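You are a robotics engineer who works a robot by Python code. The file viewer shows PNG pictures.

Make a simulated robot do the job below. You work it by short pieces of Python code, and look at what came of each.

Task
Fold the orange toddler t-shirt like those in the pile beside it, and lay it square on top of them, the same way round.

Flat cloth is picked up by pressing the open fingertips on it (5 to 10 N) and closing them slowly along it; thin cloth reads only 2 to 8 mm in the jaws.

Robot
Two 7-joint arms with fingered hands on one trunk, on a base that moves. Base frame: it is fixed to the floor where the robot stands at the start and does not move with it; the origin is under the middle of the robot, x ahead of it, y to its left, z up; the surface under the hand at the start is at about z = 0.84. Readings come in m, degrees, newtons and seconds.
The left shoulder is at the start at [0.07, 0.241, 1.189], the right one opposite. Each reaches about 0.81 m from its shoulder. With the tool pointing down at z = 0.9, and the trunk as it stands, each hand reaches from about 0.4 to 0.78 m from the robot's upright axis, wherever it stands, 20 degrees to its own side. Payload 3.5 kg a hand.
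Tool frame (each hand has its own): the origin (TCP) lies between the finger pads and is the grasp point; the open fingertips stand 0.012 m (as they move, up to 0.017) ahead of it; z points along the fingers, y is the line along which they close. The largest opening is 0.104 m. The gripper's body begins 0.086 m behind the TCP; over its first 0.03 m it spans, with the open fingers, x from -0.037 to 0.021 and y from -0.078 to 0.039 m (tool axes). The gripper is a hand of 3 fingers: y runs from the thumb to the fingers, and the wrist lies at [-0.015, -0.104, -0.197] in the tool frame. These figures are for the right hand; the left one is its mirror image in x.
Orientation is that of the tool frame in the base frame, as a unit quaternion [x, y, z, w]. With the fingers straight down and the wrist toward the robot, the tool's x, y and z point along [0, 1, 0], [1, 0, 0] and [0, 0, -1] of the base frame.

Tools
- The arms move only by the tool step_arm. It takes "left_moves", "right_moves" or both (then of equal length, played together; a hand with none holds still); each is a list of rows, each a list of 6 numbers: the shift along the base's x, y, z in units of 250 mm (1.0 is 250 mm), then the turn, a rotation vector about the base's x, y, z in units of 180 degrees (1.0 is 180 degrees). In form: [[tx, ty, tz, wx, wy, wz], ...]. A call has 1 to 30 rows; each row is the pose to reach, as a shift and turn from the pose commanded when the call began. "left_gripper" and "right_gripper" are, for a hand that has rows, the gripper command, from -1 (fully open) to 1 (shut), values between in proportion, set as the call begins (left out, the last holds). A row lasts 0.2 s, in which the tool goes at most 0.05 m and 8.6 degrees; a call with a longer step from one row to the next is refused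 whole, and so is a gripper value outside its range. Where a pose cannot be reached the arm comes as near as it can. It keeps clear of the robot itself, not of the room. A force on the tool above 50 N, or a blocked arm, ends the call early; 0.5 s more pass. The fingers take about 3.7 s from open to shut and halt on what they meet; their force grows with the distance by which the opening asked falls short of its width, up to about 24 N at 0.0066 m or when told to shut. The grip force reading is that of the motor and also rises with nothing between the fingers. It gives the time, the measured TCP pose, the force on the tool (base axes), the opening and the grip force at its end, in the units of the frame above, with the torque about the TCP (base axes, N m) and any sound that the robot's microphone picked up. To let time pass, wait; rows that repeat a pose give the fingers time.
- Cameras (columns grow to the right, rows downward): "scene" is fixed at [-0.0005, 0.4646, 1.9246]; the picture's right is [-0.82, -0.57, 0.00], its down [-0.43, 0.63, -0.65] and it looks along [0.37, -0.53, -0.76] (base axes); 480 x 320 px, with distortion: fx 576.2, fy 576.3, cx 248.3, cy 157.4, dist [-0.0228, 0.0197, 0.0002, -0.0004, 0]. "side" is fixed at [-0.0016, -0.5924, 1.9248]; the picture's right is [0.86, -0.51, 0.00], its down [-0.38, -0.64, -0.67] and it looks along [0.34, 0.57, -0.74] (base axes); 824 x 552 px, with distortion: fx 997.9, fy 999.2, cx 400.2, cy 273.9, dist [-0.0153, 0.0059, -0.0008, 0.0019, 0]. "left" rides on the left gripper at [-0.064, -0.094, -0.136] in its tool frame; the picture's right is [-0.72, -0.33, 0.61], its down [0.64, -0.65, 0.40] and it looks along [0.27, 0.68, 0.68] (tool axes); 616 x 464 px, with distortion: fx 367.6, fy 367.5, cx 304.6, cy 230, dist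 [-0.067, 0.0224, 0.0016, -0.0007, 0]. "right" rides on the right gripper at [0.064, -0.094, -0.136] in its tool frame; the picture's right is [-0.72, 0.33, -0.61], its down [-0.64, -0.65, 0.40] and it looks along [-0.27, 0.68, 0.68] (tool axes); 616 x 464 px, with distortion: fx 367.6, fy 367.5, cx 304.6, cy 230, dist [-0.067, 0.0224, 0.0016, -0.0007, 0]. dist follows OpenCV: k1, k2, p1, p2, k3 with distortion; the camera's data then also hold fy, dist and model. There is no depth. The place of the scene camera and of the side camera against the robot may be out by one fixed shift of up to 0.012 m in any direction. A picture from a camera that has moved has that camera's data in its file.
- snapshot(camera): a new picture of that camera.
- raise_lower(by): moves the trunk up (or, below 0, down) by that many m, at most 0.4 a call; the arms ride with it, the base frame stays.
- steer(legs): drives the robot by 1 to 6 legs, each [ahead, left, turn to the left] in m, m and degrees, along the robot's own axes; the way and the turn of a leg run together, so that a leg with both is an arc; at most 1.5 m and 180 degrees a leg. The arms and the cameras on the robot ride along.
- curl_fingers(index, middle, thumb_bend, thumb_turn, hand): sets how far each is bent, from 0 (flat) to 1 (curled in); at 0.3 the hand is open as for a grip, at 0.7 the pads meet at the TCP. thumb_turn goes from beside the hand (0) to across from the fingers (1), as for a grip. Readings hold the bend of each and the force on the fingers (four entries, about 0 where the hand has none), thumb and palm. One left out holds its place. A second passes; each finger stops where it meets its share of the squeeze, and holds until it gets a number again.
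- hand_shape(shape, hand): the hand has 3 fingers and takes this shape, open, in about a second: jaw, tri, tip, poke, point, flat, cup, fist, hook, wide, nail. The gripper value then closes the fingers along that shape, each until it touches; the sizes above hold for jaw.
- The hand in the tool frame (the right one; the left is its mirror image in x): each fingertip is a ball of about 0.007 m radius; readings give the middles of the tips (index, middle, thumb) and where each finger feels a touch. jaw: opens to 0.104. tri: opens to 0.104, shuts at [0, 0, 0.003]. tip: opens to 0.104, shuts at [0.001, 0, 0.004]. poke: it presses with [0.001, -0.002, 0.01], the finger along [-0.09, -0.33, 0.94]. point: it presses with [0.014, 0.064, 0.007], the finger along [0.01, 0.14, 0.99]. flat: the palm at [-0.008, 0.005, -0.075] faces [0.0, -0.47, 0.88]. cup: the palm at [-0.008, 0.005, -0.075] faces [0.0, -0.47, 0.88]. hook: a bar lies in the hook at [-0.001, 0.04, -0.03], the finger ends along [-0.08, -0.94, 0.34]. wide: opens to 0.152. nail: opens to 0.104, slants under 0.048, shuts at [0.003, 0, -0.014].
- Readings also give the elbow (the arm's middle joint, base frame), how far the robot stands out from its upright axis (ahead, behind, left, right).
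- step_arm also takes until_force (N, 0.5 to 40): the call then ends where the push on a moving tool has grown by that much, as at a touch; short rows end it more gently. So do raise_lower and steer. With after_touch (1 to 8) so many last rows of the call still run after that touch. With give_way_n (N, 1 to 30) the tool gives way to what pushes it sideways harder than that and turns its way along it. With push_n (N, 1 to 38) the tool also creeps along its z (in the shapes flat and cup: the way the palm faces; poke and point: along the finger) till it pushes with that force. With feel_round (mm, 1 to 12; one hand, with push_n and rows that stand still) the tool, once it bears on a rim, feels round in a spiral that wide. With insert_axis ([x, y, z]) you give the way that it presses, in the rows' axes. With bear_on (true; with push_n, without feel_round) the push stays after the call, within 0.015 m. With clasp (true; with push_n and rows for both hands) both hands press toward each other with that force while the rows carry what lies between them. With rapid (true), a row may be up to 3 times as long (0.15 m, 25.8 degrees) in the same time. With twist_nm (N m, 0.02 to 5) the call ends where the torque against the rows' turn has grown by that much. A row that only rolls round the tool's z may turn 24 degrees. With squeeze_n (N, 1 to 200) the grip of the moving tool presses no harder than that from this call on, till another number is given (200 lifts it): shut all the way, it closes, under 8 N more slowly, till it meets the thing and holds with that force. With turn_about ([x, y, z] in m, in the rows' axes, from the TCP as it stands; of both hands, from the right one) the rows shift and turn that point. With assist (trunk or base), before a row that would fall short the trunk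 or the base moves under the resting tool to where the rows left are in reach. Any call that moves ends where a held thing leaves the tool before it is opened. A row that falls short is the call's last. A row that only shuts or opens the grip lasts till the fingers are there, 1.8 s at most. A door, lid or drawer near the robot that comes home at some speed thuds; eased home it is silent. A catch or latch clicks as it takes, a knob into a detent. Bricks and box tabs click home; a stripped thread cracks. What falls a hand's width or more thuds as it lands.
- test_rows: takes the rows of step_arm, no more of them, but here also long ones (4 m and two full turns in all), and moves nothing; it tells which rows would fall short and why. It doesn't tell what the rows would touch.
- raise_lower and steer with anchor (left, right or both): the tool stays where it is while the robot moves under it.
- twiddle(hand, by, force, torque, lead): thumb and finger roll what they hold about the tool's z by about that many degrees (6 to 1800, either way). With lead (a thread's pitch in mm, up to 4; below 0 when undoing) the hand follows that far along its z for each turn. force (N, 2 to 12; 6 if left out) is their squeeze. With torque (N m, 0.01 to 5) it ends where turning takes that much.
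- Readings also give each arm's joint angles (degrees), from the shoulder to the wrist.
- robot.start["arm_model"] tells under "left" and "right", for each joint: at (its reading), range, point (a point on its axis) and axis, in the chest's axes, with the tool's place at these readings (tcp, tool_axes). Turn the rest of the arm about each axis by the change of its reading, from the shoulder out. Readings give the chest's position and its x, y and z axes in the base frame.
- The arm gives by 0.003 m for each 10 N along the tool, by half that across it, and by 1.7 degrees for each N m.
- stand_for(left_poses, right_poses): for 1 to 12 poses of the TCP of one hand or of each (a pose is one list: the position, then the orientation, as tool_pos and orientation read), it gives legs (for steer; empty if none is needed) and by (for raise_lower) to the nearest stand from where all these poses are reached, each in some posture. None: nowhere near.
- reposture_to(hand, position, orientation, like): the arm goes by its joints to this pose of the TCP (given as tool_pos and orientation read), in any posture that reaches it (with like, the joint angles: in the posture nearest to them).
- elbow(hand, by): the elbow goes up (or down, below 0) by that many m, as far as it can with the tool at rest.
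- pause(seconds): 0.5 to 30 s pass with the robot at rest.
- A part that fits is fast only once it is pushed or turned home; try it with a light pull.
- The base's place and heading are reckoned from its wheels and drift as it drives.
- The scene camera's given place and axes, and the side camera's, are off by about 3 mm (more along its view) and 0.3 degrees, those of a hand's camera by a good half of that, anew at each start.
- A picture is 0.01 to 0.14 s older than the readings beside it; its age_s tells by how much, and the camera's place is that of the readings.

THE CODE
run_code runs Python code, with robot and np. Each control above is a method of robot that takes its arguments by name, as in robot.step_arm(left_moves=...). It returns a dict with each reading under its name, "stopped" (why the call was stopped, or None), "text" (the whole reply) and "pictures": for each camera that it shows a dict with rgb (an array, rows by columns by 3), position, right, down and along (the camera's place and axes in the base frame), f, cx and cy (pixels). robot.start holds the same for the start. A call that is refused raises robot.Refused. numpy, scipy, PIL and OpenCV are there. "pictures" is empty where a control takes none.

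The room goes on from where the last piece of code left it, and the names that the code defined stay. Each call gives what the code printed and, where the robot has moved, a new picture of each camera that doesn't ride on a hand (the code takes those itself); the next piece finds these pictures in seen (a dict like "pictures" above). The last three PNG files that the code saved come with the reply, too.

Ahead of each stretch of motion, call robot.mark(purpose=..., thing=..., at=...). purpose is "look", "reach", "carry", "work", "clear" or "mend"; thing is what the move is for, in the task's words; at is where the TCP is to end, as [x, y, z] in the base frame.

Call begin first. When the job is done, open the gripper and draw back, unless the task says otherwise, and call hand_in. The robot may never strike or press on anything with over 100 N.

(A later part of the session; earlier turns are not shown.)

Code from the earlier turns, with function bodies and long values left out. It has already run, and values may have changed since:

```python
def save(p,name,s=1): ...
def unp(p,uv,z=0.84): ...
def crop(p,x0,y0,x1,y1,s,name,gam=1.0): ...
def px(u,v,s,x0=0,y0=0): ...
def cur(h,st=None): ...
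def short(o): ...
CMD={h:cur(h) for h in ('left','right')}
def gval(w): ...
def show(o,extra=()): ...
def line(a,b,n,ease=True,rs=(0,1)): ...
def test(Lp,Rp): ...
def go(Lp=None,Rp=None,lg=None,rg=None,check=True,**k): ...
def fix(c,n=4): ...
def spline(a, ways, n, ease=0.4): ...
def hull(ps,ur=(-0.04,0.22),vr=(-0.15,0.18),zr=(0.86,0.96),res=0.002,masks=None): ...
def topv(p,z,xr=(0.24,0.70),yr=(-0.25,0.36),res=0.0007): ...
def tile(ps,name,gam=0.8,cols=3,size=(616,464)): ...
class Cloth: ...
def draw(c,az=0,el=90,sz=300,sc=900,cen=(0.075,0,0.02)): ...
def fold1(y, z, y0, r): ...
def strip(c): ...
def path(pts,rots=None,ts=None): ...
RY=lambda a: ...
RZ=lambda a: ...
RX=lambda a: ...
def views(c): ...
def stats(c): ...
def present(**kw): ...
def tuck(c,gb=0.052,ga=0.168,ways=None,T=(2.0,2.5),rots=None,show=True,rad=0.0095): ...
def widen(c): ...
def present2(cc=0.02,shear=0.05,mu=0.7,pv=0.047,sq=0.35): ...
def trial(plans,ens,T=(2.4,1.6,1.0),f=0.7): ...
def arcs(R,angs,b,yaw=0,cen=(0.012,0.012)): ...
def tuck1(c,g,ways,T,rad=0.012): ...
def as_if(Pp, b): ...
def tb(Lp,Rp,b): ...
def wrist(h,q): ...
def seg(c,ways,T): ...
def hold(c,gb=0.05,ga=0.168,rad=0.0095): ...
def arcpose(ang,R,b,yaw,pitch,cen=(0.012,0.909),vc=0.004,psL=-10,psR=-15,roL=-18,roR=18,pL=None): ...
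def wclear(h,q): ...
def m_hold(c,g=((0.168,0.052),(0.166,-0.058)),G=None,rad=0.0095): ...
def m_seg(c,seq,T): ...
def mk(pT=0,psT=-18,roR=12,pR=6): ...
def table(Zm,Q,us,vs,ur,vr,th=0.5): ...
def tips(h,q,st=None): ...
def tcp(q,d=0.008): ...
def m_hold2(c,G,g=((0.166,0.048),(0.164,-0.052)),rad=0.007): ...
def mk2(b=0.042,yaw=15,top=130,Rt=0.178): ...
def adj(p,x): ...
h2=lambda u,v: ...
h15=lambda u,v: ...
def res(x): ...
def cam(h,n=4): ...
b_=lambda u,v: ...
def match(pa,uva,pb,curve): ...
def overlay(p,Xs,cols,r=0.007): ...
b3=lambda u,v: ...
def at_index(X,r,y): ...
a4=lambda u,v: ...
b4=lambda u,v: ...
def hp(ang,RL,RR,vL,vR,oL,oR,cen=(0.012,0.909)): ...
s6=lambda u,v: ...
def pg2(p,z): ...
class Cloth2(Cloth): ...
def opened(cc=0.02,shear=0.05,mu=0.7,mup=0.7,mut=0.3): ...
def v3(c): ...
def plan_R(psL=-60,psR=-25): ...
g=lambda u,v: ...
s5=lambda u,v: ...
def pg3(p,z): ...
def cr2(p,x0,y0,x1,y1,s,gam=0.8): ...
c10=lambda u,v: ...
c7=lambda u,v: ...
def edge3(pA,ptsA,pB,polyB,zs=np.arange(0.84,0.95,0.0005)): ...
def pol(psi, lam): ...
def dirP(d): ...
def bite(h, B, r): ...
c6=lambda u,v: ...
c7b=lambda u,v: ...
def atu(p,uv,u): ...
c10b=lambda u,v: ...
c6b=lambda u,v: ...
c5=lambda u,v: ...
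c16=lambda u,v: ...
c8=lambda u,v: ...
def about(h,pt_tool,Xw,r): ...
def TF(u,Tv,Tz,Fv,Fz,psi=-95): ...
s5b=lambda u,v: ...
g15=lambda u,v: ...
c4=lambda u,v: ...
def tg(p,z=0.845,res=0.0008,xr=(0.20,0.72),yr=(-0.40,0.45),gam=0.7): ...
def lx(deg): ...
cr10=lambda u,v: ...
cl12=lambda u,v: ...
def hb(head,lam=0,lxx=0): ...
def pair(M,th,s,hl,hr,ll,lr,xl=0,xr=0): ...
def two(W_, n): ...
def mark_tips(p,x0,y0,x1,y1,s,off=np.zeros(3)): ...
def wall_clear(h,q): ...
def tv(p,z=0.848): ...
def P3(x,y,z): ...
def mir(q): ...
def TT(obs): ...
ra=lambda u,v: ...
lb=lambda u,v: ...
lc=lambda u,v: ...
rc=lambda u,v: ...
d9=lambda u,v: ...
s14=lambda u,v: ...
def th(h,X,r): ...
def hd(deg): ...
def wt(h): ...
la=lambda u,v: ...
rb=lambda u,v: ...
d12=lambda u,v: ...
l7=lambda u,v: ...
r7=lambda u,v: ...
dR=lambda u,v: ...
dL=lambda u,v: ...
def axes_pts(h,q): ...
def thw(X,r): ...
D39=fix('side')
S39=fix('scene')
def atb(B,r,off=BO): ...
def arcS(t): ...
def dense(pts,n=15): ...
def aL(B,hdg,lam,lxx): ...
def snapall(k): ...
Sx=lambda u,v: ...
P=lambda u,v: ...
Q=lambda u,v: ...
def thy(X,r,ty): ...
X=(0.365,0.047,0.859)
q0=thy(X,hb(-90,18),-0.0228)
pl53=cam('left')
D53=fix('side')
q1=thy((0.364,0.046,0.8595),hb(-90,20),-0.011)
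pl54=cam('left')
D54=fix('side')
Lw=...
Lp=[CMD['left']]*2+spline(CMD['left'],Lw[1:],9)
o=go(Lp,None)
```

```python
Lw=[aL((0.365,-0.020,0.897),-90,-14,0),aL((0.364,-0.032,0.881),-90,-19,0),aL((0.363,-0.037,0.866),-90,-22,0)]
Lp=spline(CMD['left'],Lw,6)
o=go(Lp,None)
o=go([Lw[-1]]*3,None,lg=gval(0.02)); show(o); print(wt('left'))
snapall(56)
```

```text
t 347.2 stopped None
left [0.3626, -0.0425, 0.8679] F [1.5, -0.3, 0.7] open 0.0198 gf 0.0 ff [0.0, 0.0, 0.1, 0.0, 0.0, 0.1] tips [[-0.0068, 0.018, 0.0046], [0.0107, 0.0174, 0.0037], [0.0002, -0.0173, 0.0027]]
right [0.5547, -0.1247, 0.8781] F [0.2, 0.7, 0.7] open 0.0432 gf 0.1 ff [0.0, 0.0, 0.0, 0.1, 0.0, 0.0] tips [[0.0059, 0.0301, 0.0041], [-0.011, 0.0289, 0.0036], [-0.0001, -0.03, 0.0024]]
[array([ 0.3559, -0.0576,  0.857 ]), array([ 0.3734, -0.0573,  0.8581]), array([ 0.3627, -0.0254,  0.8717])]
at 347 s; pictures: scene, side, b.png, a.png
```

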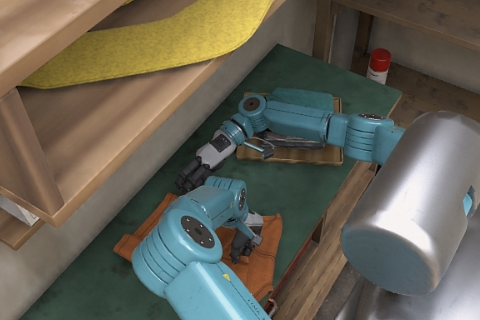

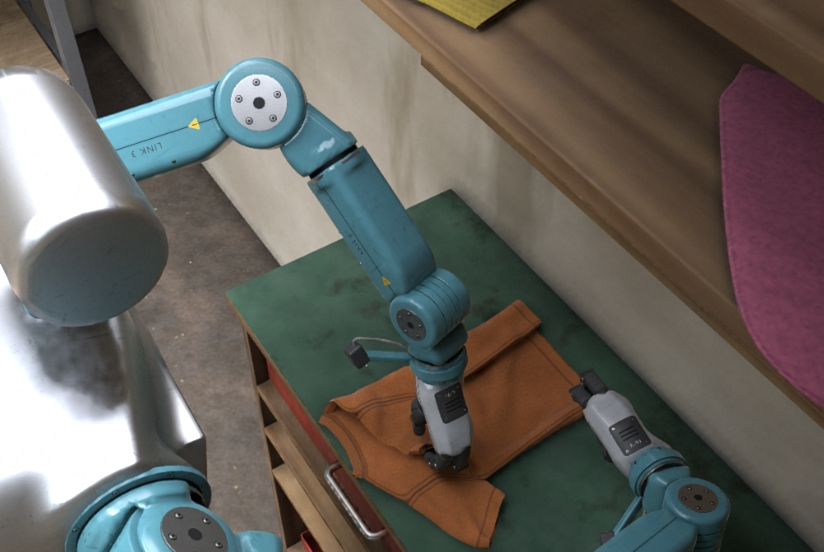

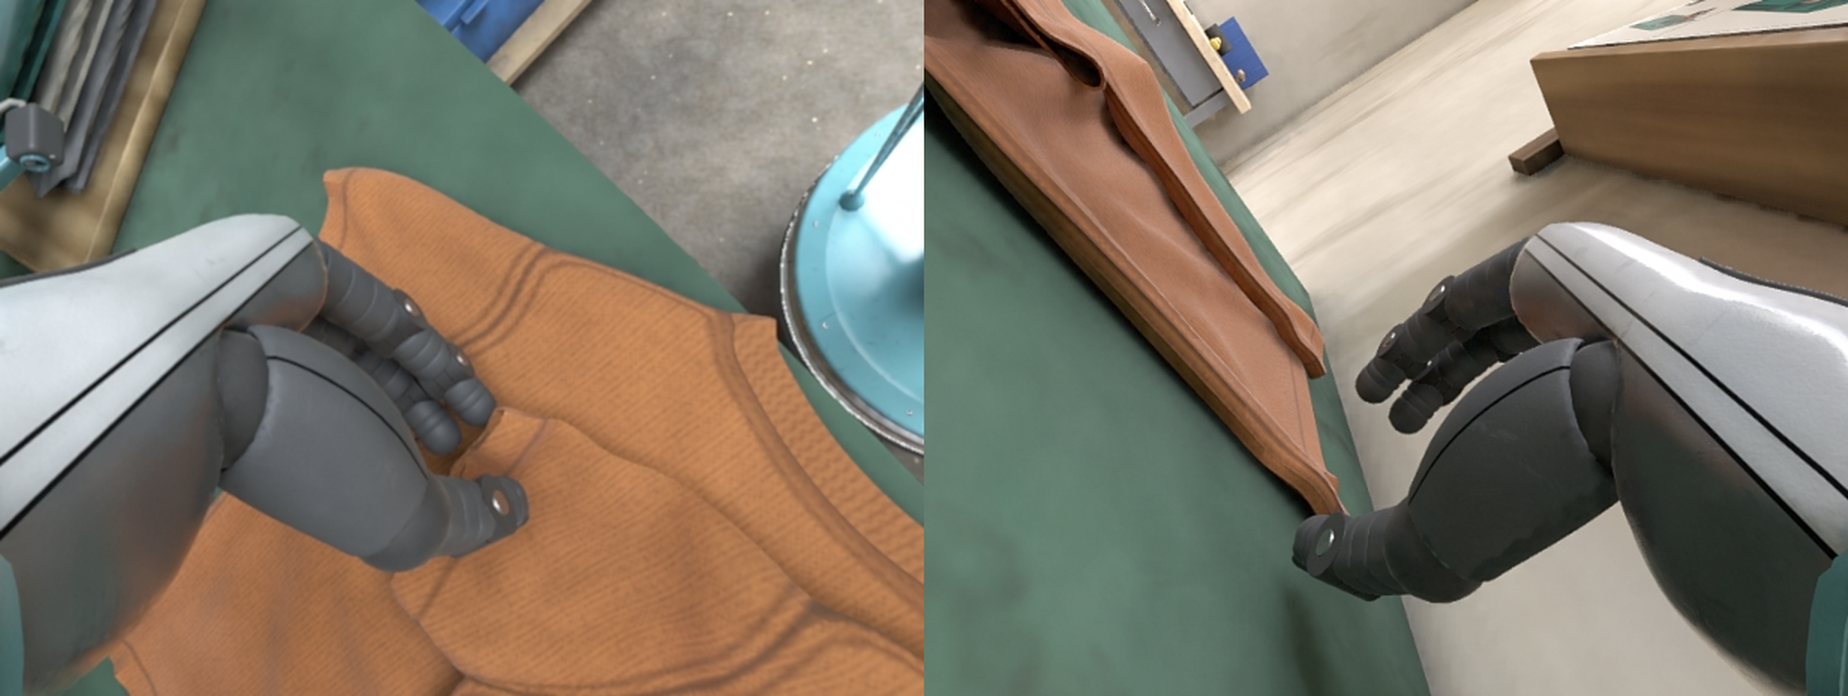

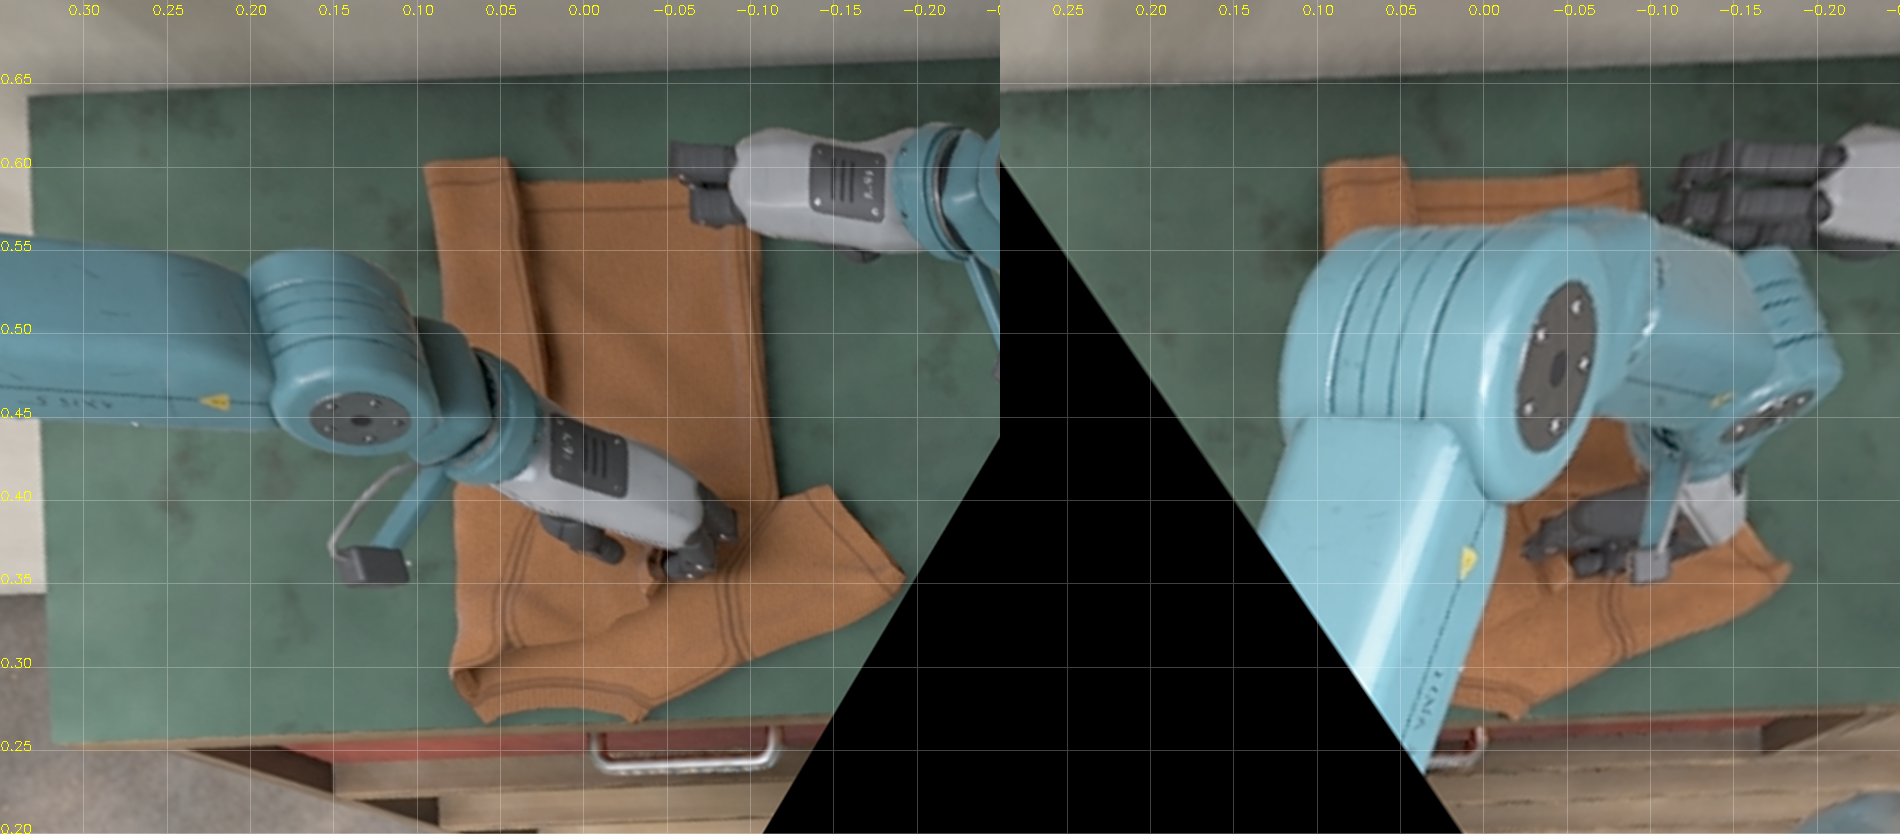

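```python
save(np.hstack([cr2(D56,430,470,520,552,9),cr2(S55,225,195,307,277,9)]),'c.png')
crop(pl56,190,90,330,200,9,'a.png',0.8)
crop(pr56,0,0,300,360,4,'b.png',0.7)
```

```text
at 347 s; pictures: c.png, a.png, b.png
```

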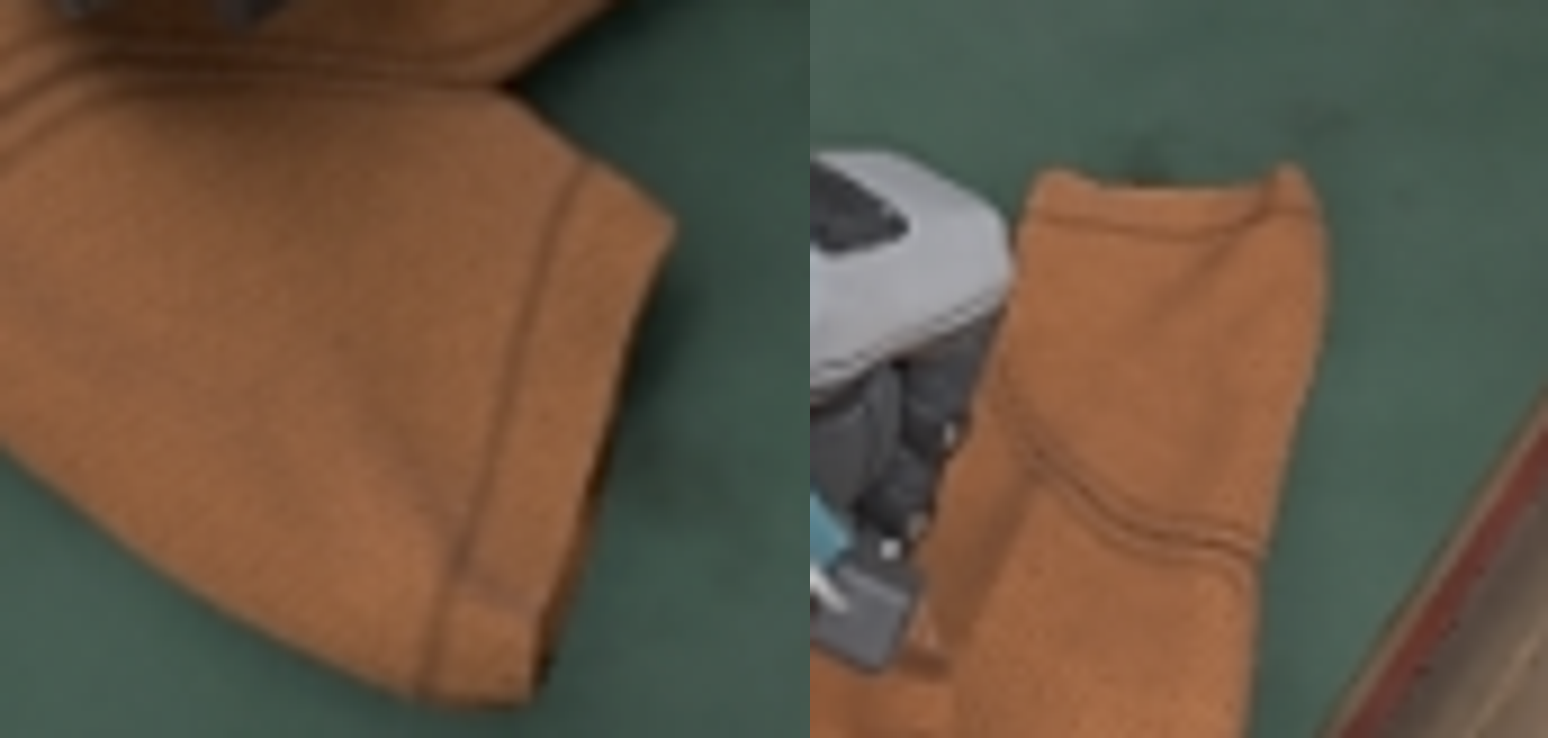

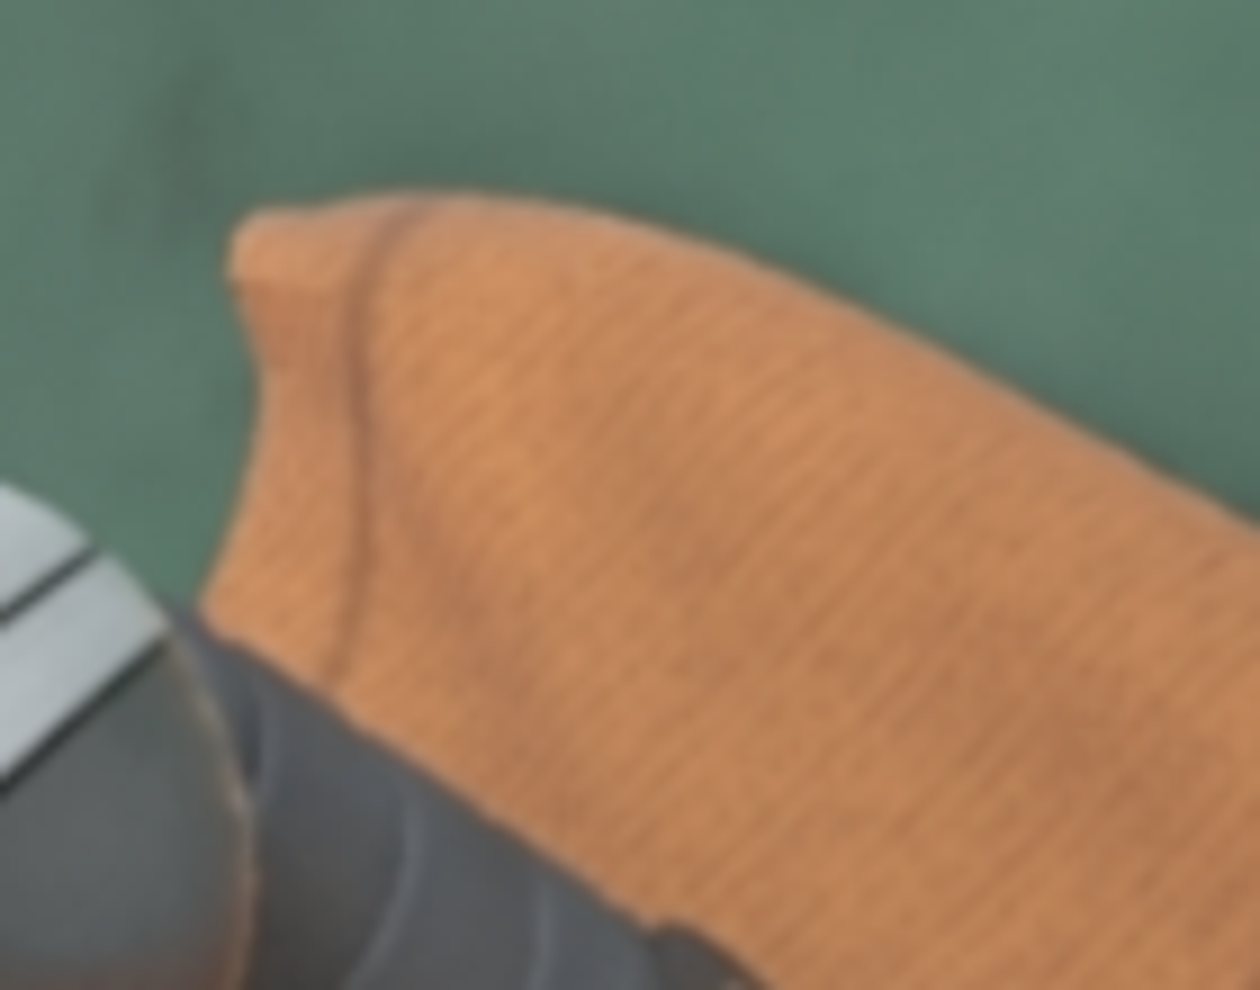

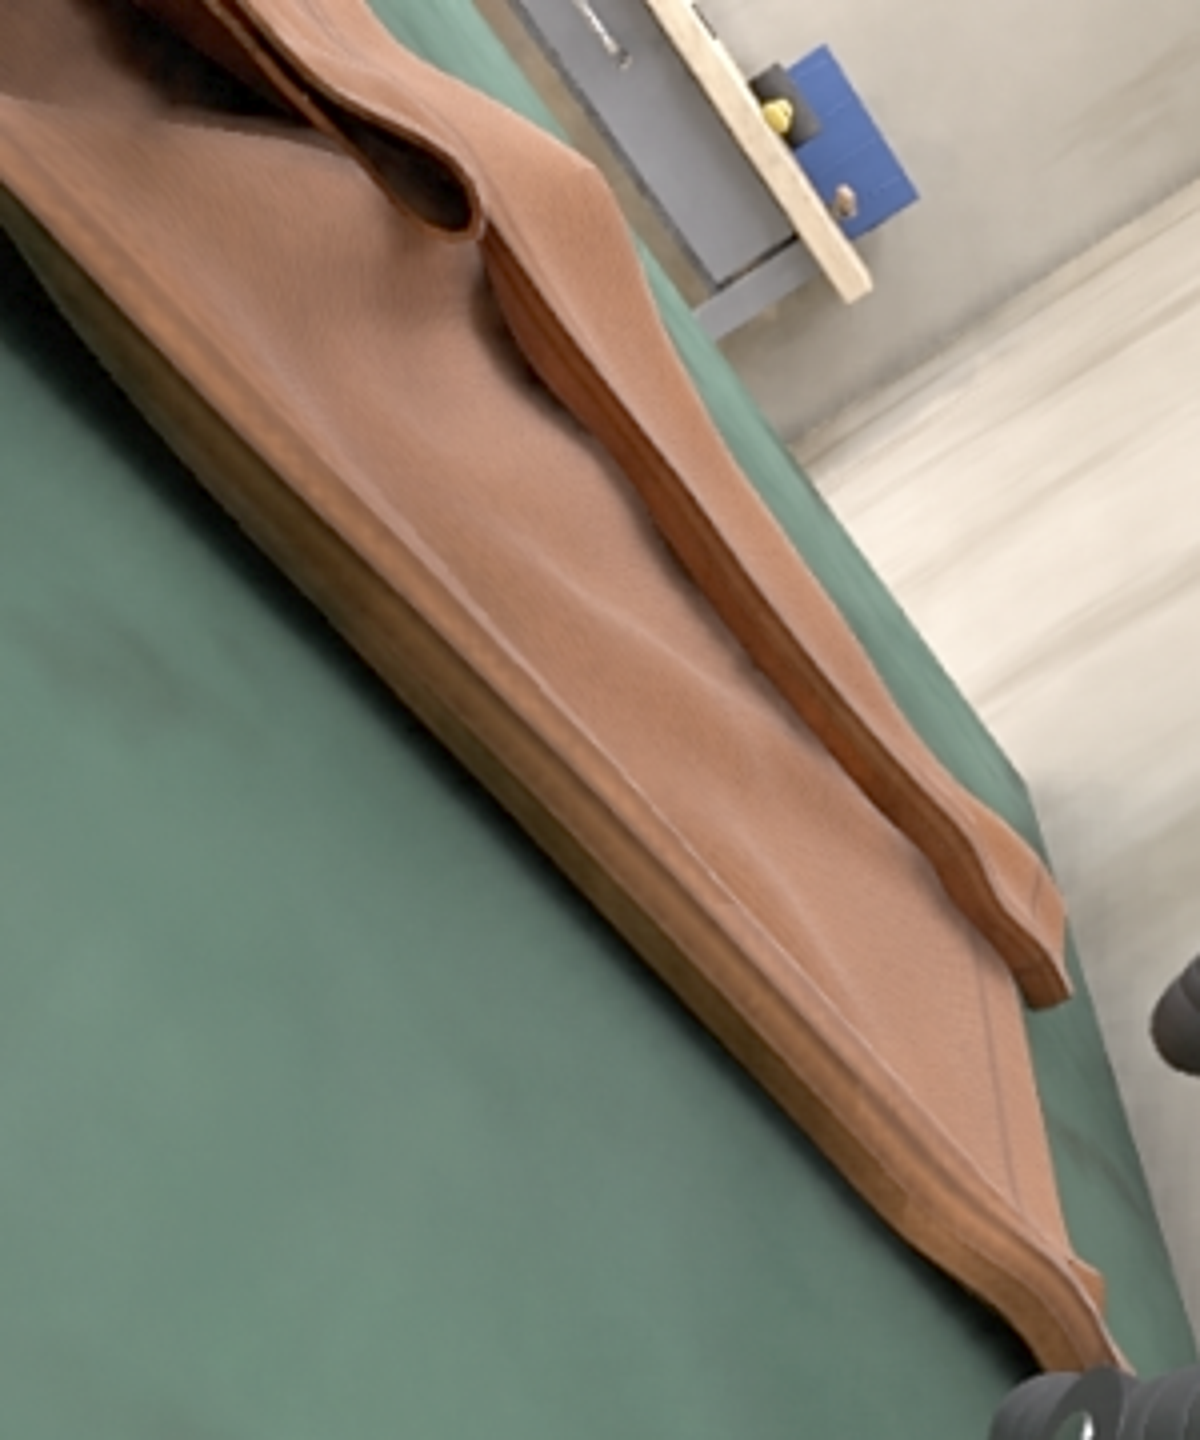

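```python
Q=lambda u,v: px(u,v,9,430,470); Sx=lambda u,v: px(u-810,v,9,225,195); P=lambda u,v: px(u,v,9,190,90)
print('lower corner',TT([(D56,Q(678,228)),(S55,Sx(1048,170))]))
print('tip top',TT([(D56,Q(533,625)),(S55,Sx(1285,165))]),TT([(D56,Q(533,625)),(pl56,P(232,270))]))
print('tip end',TT([(D56,Q(530,700)),(S55,Sx(1300,168))]),TT([(D56,Q(530,700)),(pl56,P(255,212))]))
print('stitch lower',TT([(D56,Q(590,160)),(S55,Sx(1025,215))]))
print('stitch ridge',TT([(D56,Q(455,585)),(S55,Sx(1270,210))]))
print('armpit',TT([(D56,Q(500,85)),(S55,Sx(1003,330))]))
print('mid edge',[np.round(unp(D56,[Q(600,430)],z)[0],4) for z in (0.845,0.85,0.855)],[np.round(unp(S55,[Sx(1170,187)],z)[0],4) for z in (0.845,0.85,0.855)])
print('low lip',[np.round(unp(D56,[Q(575,590)],z)[0],4) for z in (0.843,0.85)])
print('hem corner',TT([(D39,(606,401)),(S39,(168,193))]))
R4=lambda u,v: px(u,v,4)
for q in [(0,240),(240,520),(560,860),(900,1230),(1000,1320),(1040,1365)]: print(q,[np.round(unp(pr56,[R4(*q)],z)[0],4) for z in (0.842,0.846,0.85)])
```

```text
lower corner (array([ 0.4089, -0.148 ,  0.8563]), array([0.0001, 0.0001]))
tip top (array([ 0.3617, -0.1842,  0.8533]), array([0.0006, 0.0006])) (array([ 0.3595, -0.1839,  0.8519]), array([0.0019, 0.0019]))
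tip end (array([ 0.3592, -0.1897,  0.8461]), array([0.0019, 0.0019])) (array([ 0.3559, -0.1905,  0.8473]), array([0.0009, 0.0009]))
stitch lower (array([ 0.4053, -0.1335,  0.8564]), array([0.0007, 0.0007]))
stitch ridge (array([ 0.3581, -0.1728,  0.8496]), array([0.0012, 0.0012]))
armpit (array([ 0.4018, -0.1119,  0.8413]), array([0.0044, 0.0044]))
mid edge [array([ 0.3873, -0.1625,  0.845 ]), array([ 0.3854, -0.1645,  0.85  ]), array([ 0.3836, -0.1665,  0.855 ])] [array([ 0.3853, -0.1675,  0.845 ]), array([ 0.3835, -0.1646,  0.85  ]), array([ 0.3817, -0.1616,  0.855 ])]
low lip [array([ 0.3721, -0.179 ,  0.843 ]), array([ 0.3696, -0.1817,  0.85  ])]
hem corner (array([ 0.6073, -0.0959,  0.8396]), array([0.0002, 0.0002]))
(0, 240) [array([ 0.4073, -0.1042,  0.842 ]), array([ 0.4099, -0.1139,  0.846 ]), array([ 0.4125, -0.1237,  0.85  ])]
(240, 520) [array([ 0.4373, -0.106 ,  0.842 ]), array([ 0.4381, -0.1156,  0.846 ]), array([ 0.4389, -0.1253,  0.85  ])]
(560, 860) [array([ 0.4833, -0.1026,  0.842 ]), array([ 0.4814, -0.1125,  0.846 ]), array([ 0.4795, -0.1223,  0.85  ])]
(900, 1230) [array([ 0.549 , -0.1013,  0.842 ]), array([ 0.5432, -0.1113,  0.846 ]), array([ 0.5373, -0.1212,  0.85  ])]
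(1000, 1320) [array([ 0.5735, -0.0965,  0.842 ]), array([ 0.5662, -0.1067,  0.846 ]), array([ 0.5589, -0.117 ,  0.85  ])]
(1040, 1365) [array([ 0.584 , -0.0968,  0.842 ]), array([ 0.576, -0.107,  0.846]), array([ 0.5681, -0.1172,  0.85  ])]
at 347 s; pictures: none, as the robot has not moved
```

```python
CMD['left']=cur('left')
rP=hb(-88,1)
Lw=[th('left',(0.361,-0.040,0.869),hb(-90,-10)),th('left',(0.360,-0.058,0.869),hb(-90,0)),(P3(0.361,-0.115,0.878),hb(-89,1)),(P3(0.362,-0.141,0.870),rP)]
Lp=spline(CMD['left'],Lw,9)
print(short(test(Lp,None)))
robot.mark(purpose='reach',thing='right sleeve of the orange t-shirt',at=[0.362,-0.141,0.853])
o=go(Lp,None,lg=gval(0.037)); show(o); print(wt('left'))
snapall(57)
```

```text
['l:ok', 'r:ok']
t 349.5 stopped None
left [0.3619, -0.1417, 0.87] F [0.4, -0.4, -0.5] open 0.0345 gf 0.0 ff [0.0, 0.0, 0.0, 0.0, 0.1, 0.1] tips [[-0.0064, 0.0246, 0.0044], [0.011, 0.026, 0.0037], [0.0004, -0.0268, 0.0028]]
right [0.5547, -0.1246, 0.8781] F [0.5, 0.7, 0.2] open 0.0432 gf 0.0 ff [0.0, 0.0, 0.0, 0.1, 0.0, 0.0] tips [[0.0059, 0.0301, 0.0041], [-0.011, 0.0289, 0.0036], [-0.0001, -0.03, 0.0024]]
[array([ 0.3562, -0.1665,  0.8659]), array([ 0.3736, -0.1674,  0.8666]), array([ 0.3616, -0.1149,  0.8669])]
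at 349 s; pictures: scene, side, b.png, a.png
```

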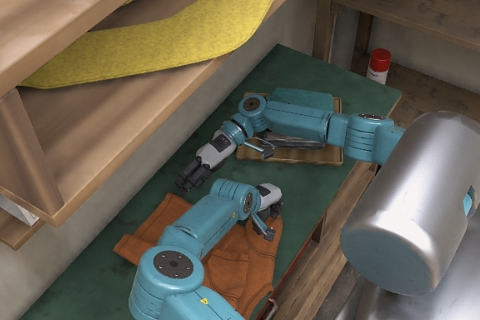

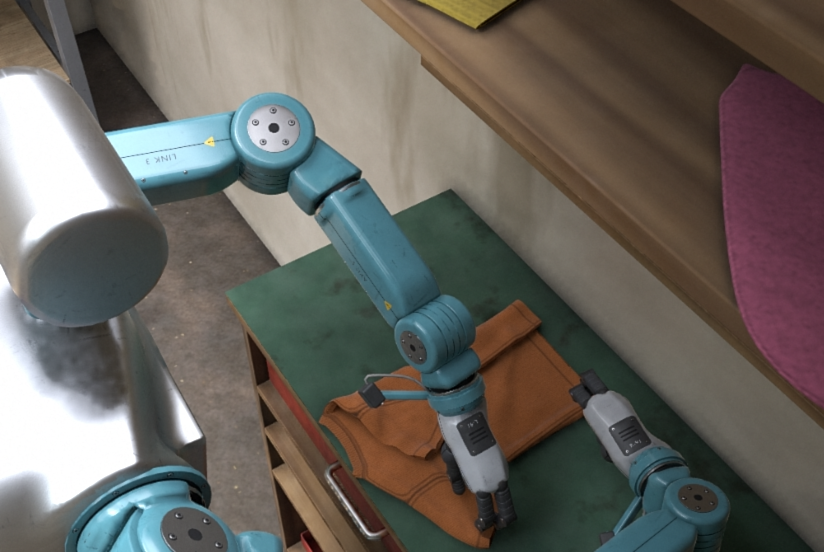

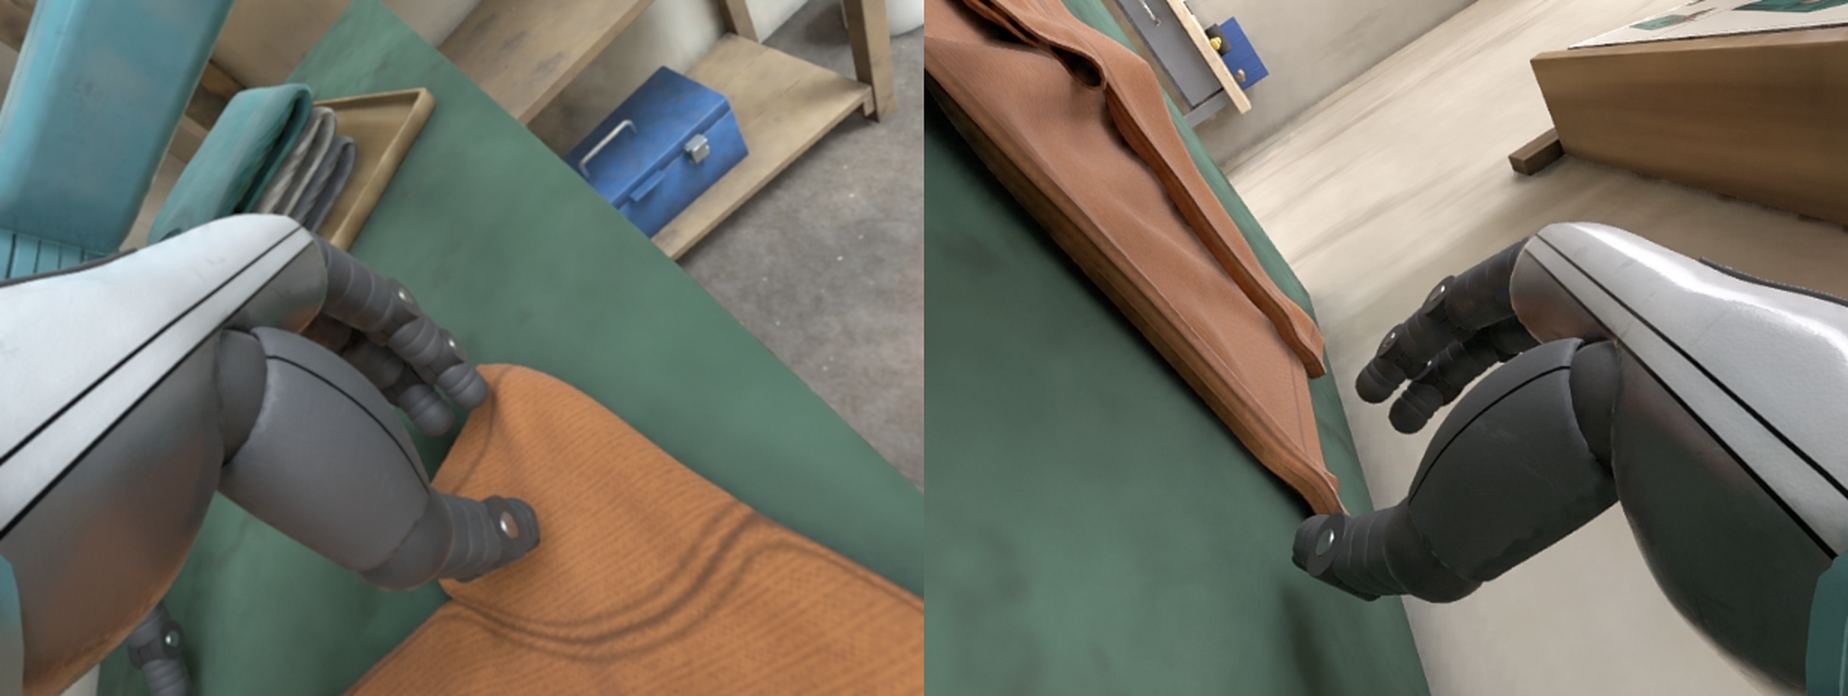

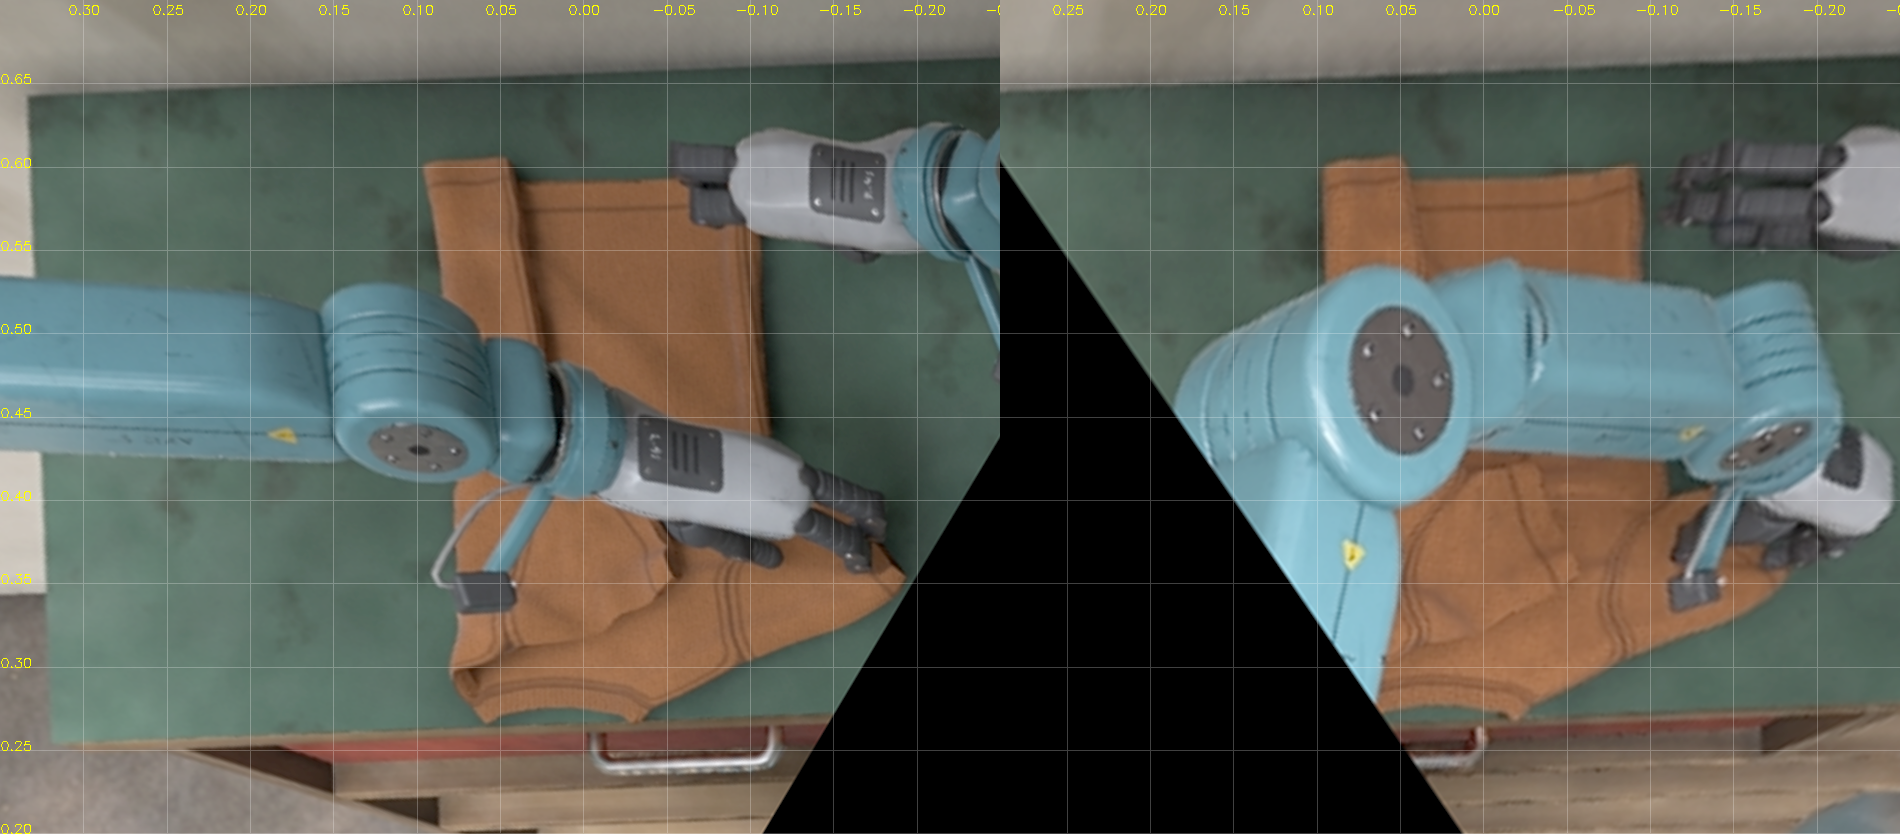

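```python
rP=hb(-86,2); Lq=(P3(0.361,-0.137,0.857),rP)
o=go(line(CMD['left'],Lq,2),None)
o=go([Lq]*4,None,push_n=5.5); show(o); print(wt('left'))
c=CMD['left']; d=-0.008*hd(-86)
Lp=line(c,(c[0]+d,c[1]),7,ease=False)+[(c[0]+d,c[1])]*2
o=go(Lp,None,lg=1,push_n=5.5); show(o); print(wt('left'))
pl58=cam('left'); D58=fix('side')
save(np.hstack([cr2(pl58,200,170,500,434,3),cr2(D58,420,464,508,552,9)]),'b.png')
```

```text
t 351.2 stopped None
left [0.3611, -0.1375, 0.8533] F [-0.1, -0.6, 5.5] open 0.035 gf 0.0 ff [0.0, 0.0, 0.0, 0.0, 0.0, 0.0] tips [[-0.0064, 0.0246, 0.0044], [0.011, 0.026, 0.0037], [0.0004, -0.0268, 0.0028]]
right [0.5543, -0.1246, 0.8783] F [0.3, 0.9, 0.6] open 0.0432 gf 0.0 ff [0.0, 0.1, 0.0, 0.1, 0.0, 0.1] tips [[0.0059, 0.0301, 0.0041], [-0.011, 0.0289, 0.0036], [-0.0001, -0.03, 0.0024]]
[array([ 0.3563, -0.1626,  0.8497]), array([ 0.3738, -0.1628,  0.8504]), array([ 0.3598, -0.1108,  0.8496])]
t 353.6 stopped None
left [0.3604, -0.1292, 0.852] F [-0.6, 1.0, 4.8] open 0.0 gf 24.8 ff [0.0, 0.0, 0.1, 0.0, 0.0, 0.0] tips [[-0.0064, -0.0032, 0.0013], [0.0111, -0.0031, 0.0011], [0.0003, -0.0164, 0.0018]]
right [0.5545, -0.1244, 0.8782] F [0.2, 0.9, 0.2] open 0.0432 gf 0.2 ff [0.0, 0.0, 0.1, 0.0, 0.0, 0.1] tips [[0.0059, 0.0301, 0.0041], [-0.011, 0.0289, 0.0036], [-0.0001, -0.03, 0.0024]]
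[array([ 0.3538, -0.1265,  0.8506]), array([ 0.3713, -0.1254,  0.8508]), array([ 0.3597, -0.1129,  0.8497])]
at 354 s; pictures: scene, side, b.png
```

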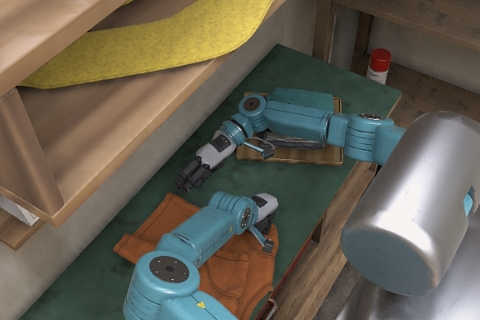

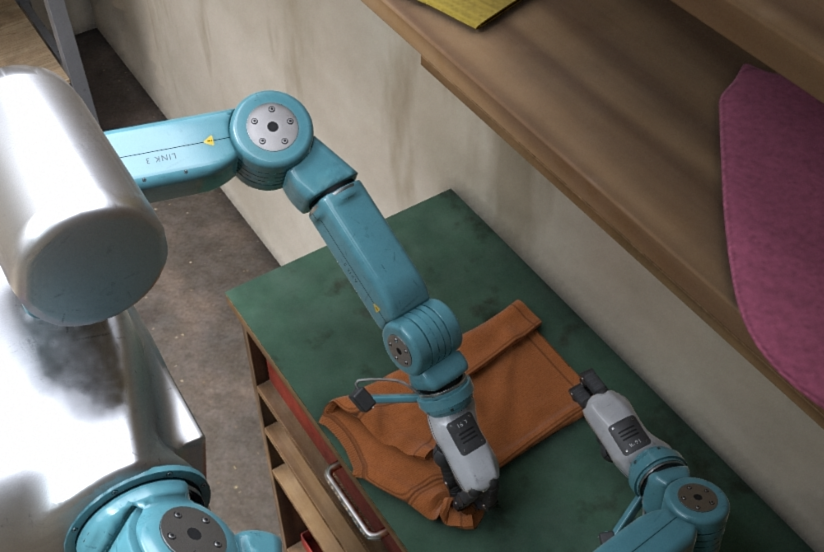

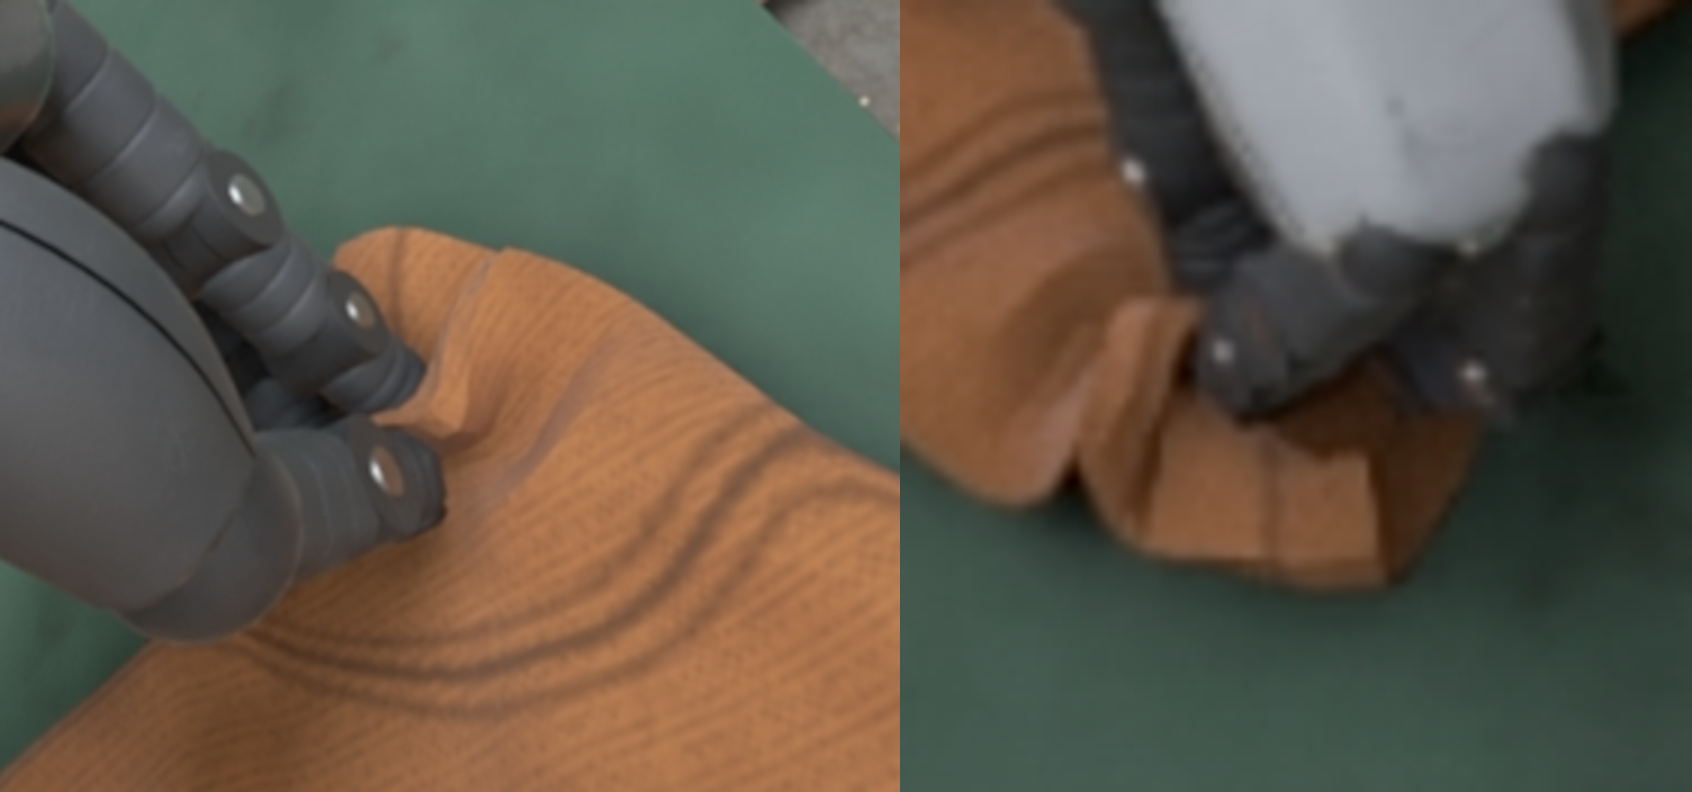

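```python
BO2=np.array([0,-0.010,0.0015])
print(CMD['left'][0]+CMD['left'][1].apply(BO2))
def arcS2(t):
    a=np.radians(t); return atb((0.360+0.002*t/180,-0.0715-0.0475*np.cos(a),0.851+0.056*np.sin(a)+0.018*t/180),hb(-86,2+36*t/180),BO2)
Lp=[arcS2(t) for t in (6,18,33,50,66,80,92,98)]
robot.mark(purpose='work',thing='fold the right side of the orange t-shirt in',at=[float(x) for x in arcS2(180)[0]])
o=go(Lp,None); show(o)
snapall(59)
```

```text
[ 0.3598 -0.1193  0.8502]
t 355.8 stopped None
left [0.3621, -0.0731, 0.9194] F [-1.6, 0.0, -1.8] open 0.0 gf 24.0 ff [0.0, 0.0, 0.0, 0.0, 0.0, 0.1] tips [[-0.007, -0.0005, 0.003], [0.0131, -0.0041, 0.0021], [-0.0001, -0.0138, 0.002]]
right [0.5548, -0.1245, 0.8781] F [0.4, 0.6, 0.5] open 0.0432 gf 0.1 ff [0.0, 0.1, 0.1, 0.1, 0.0, 0.1] tips [[0.0059, 0.0301, 0.0041], [-0.011, 0.0289, 0.0036], [-0.0001, -0.03, 0.0024]]
at 356 s; pictures: scene, side, b.png, a.png
```

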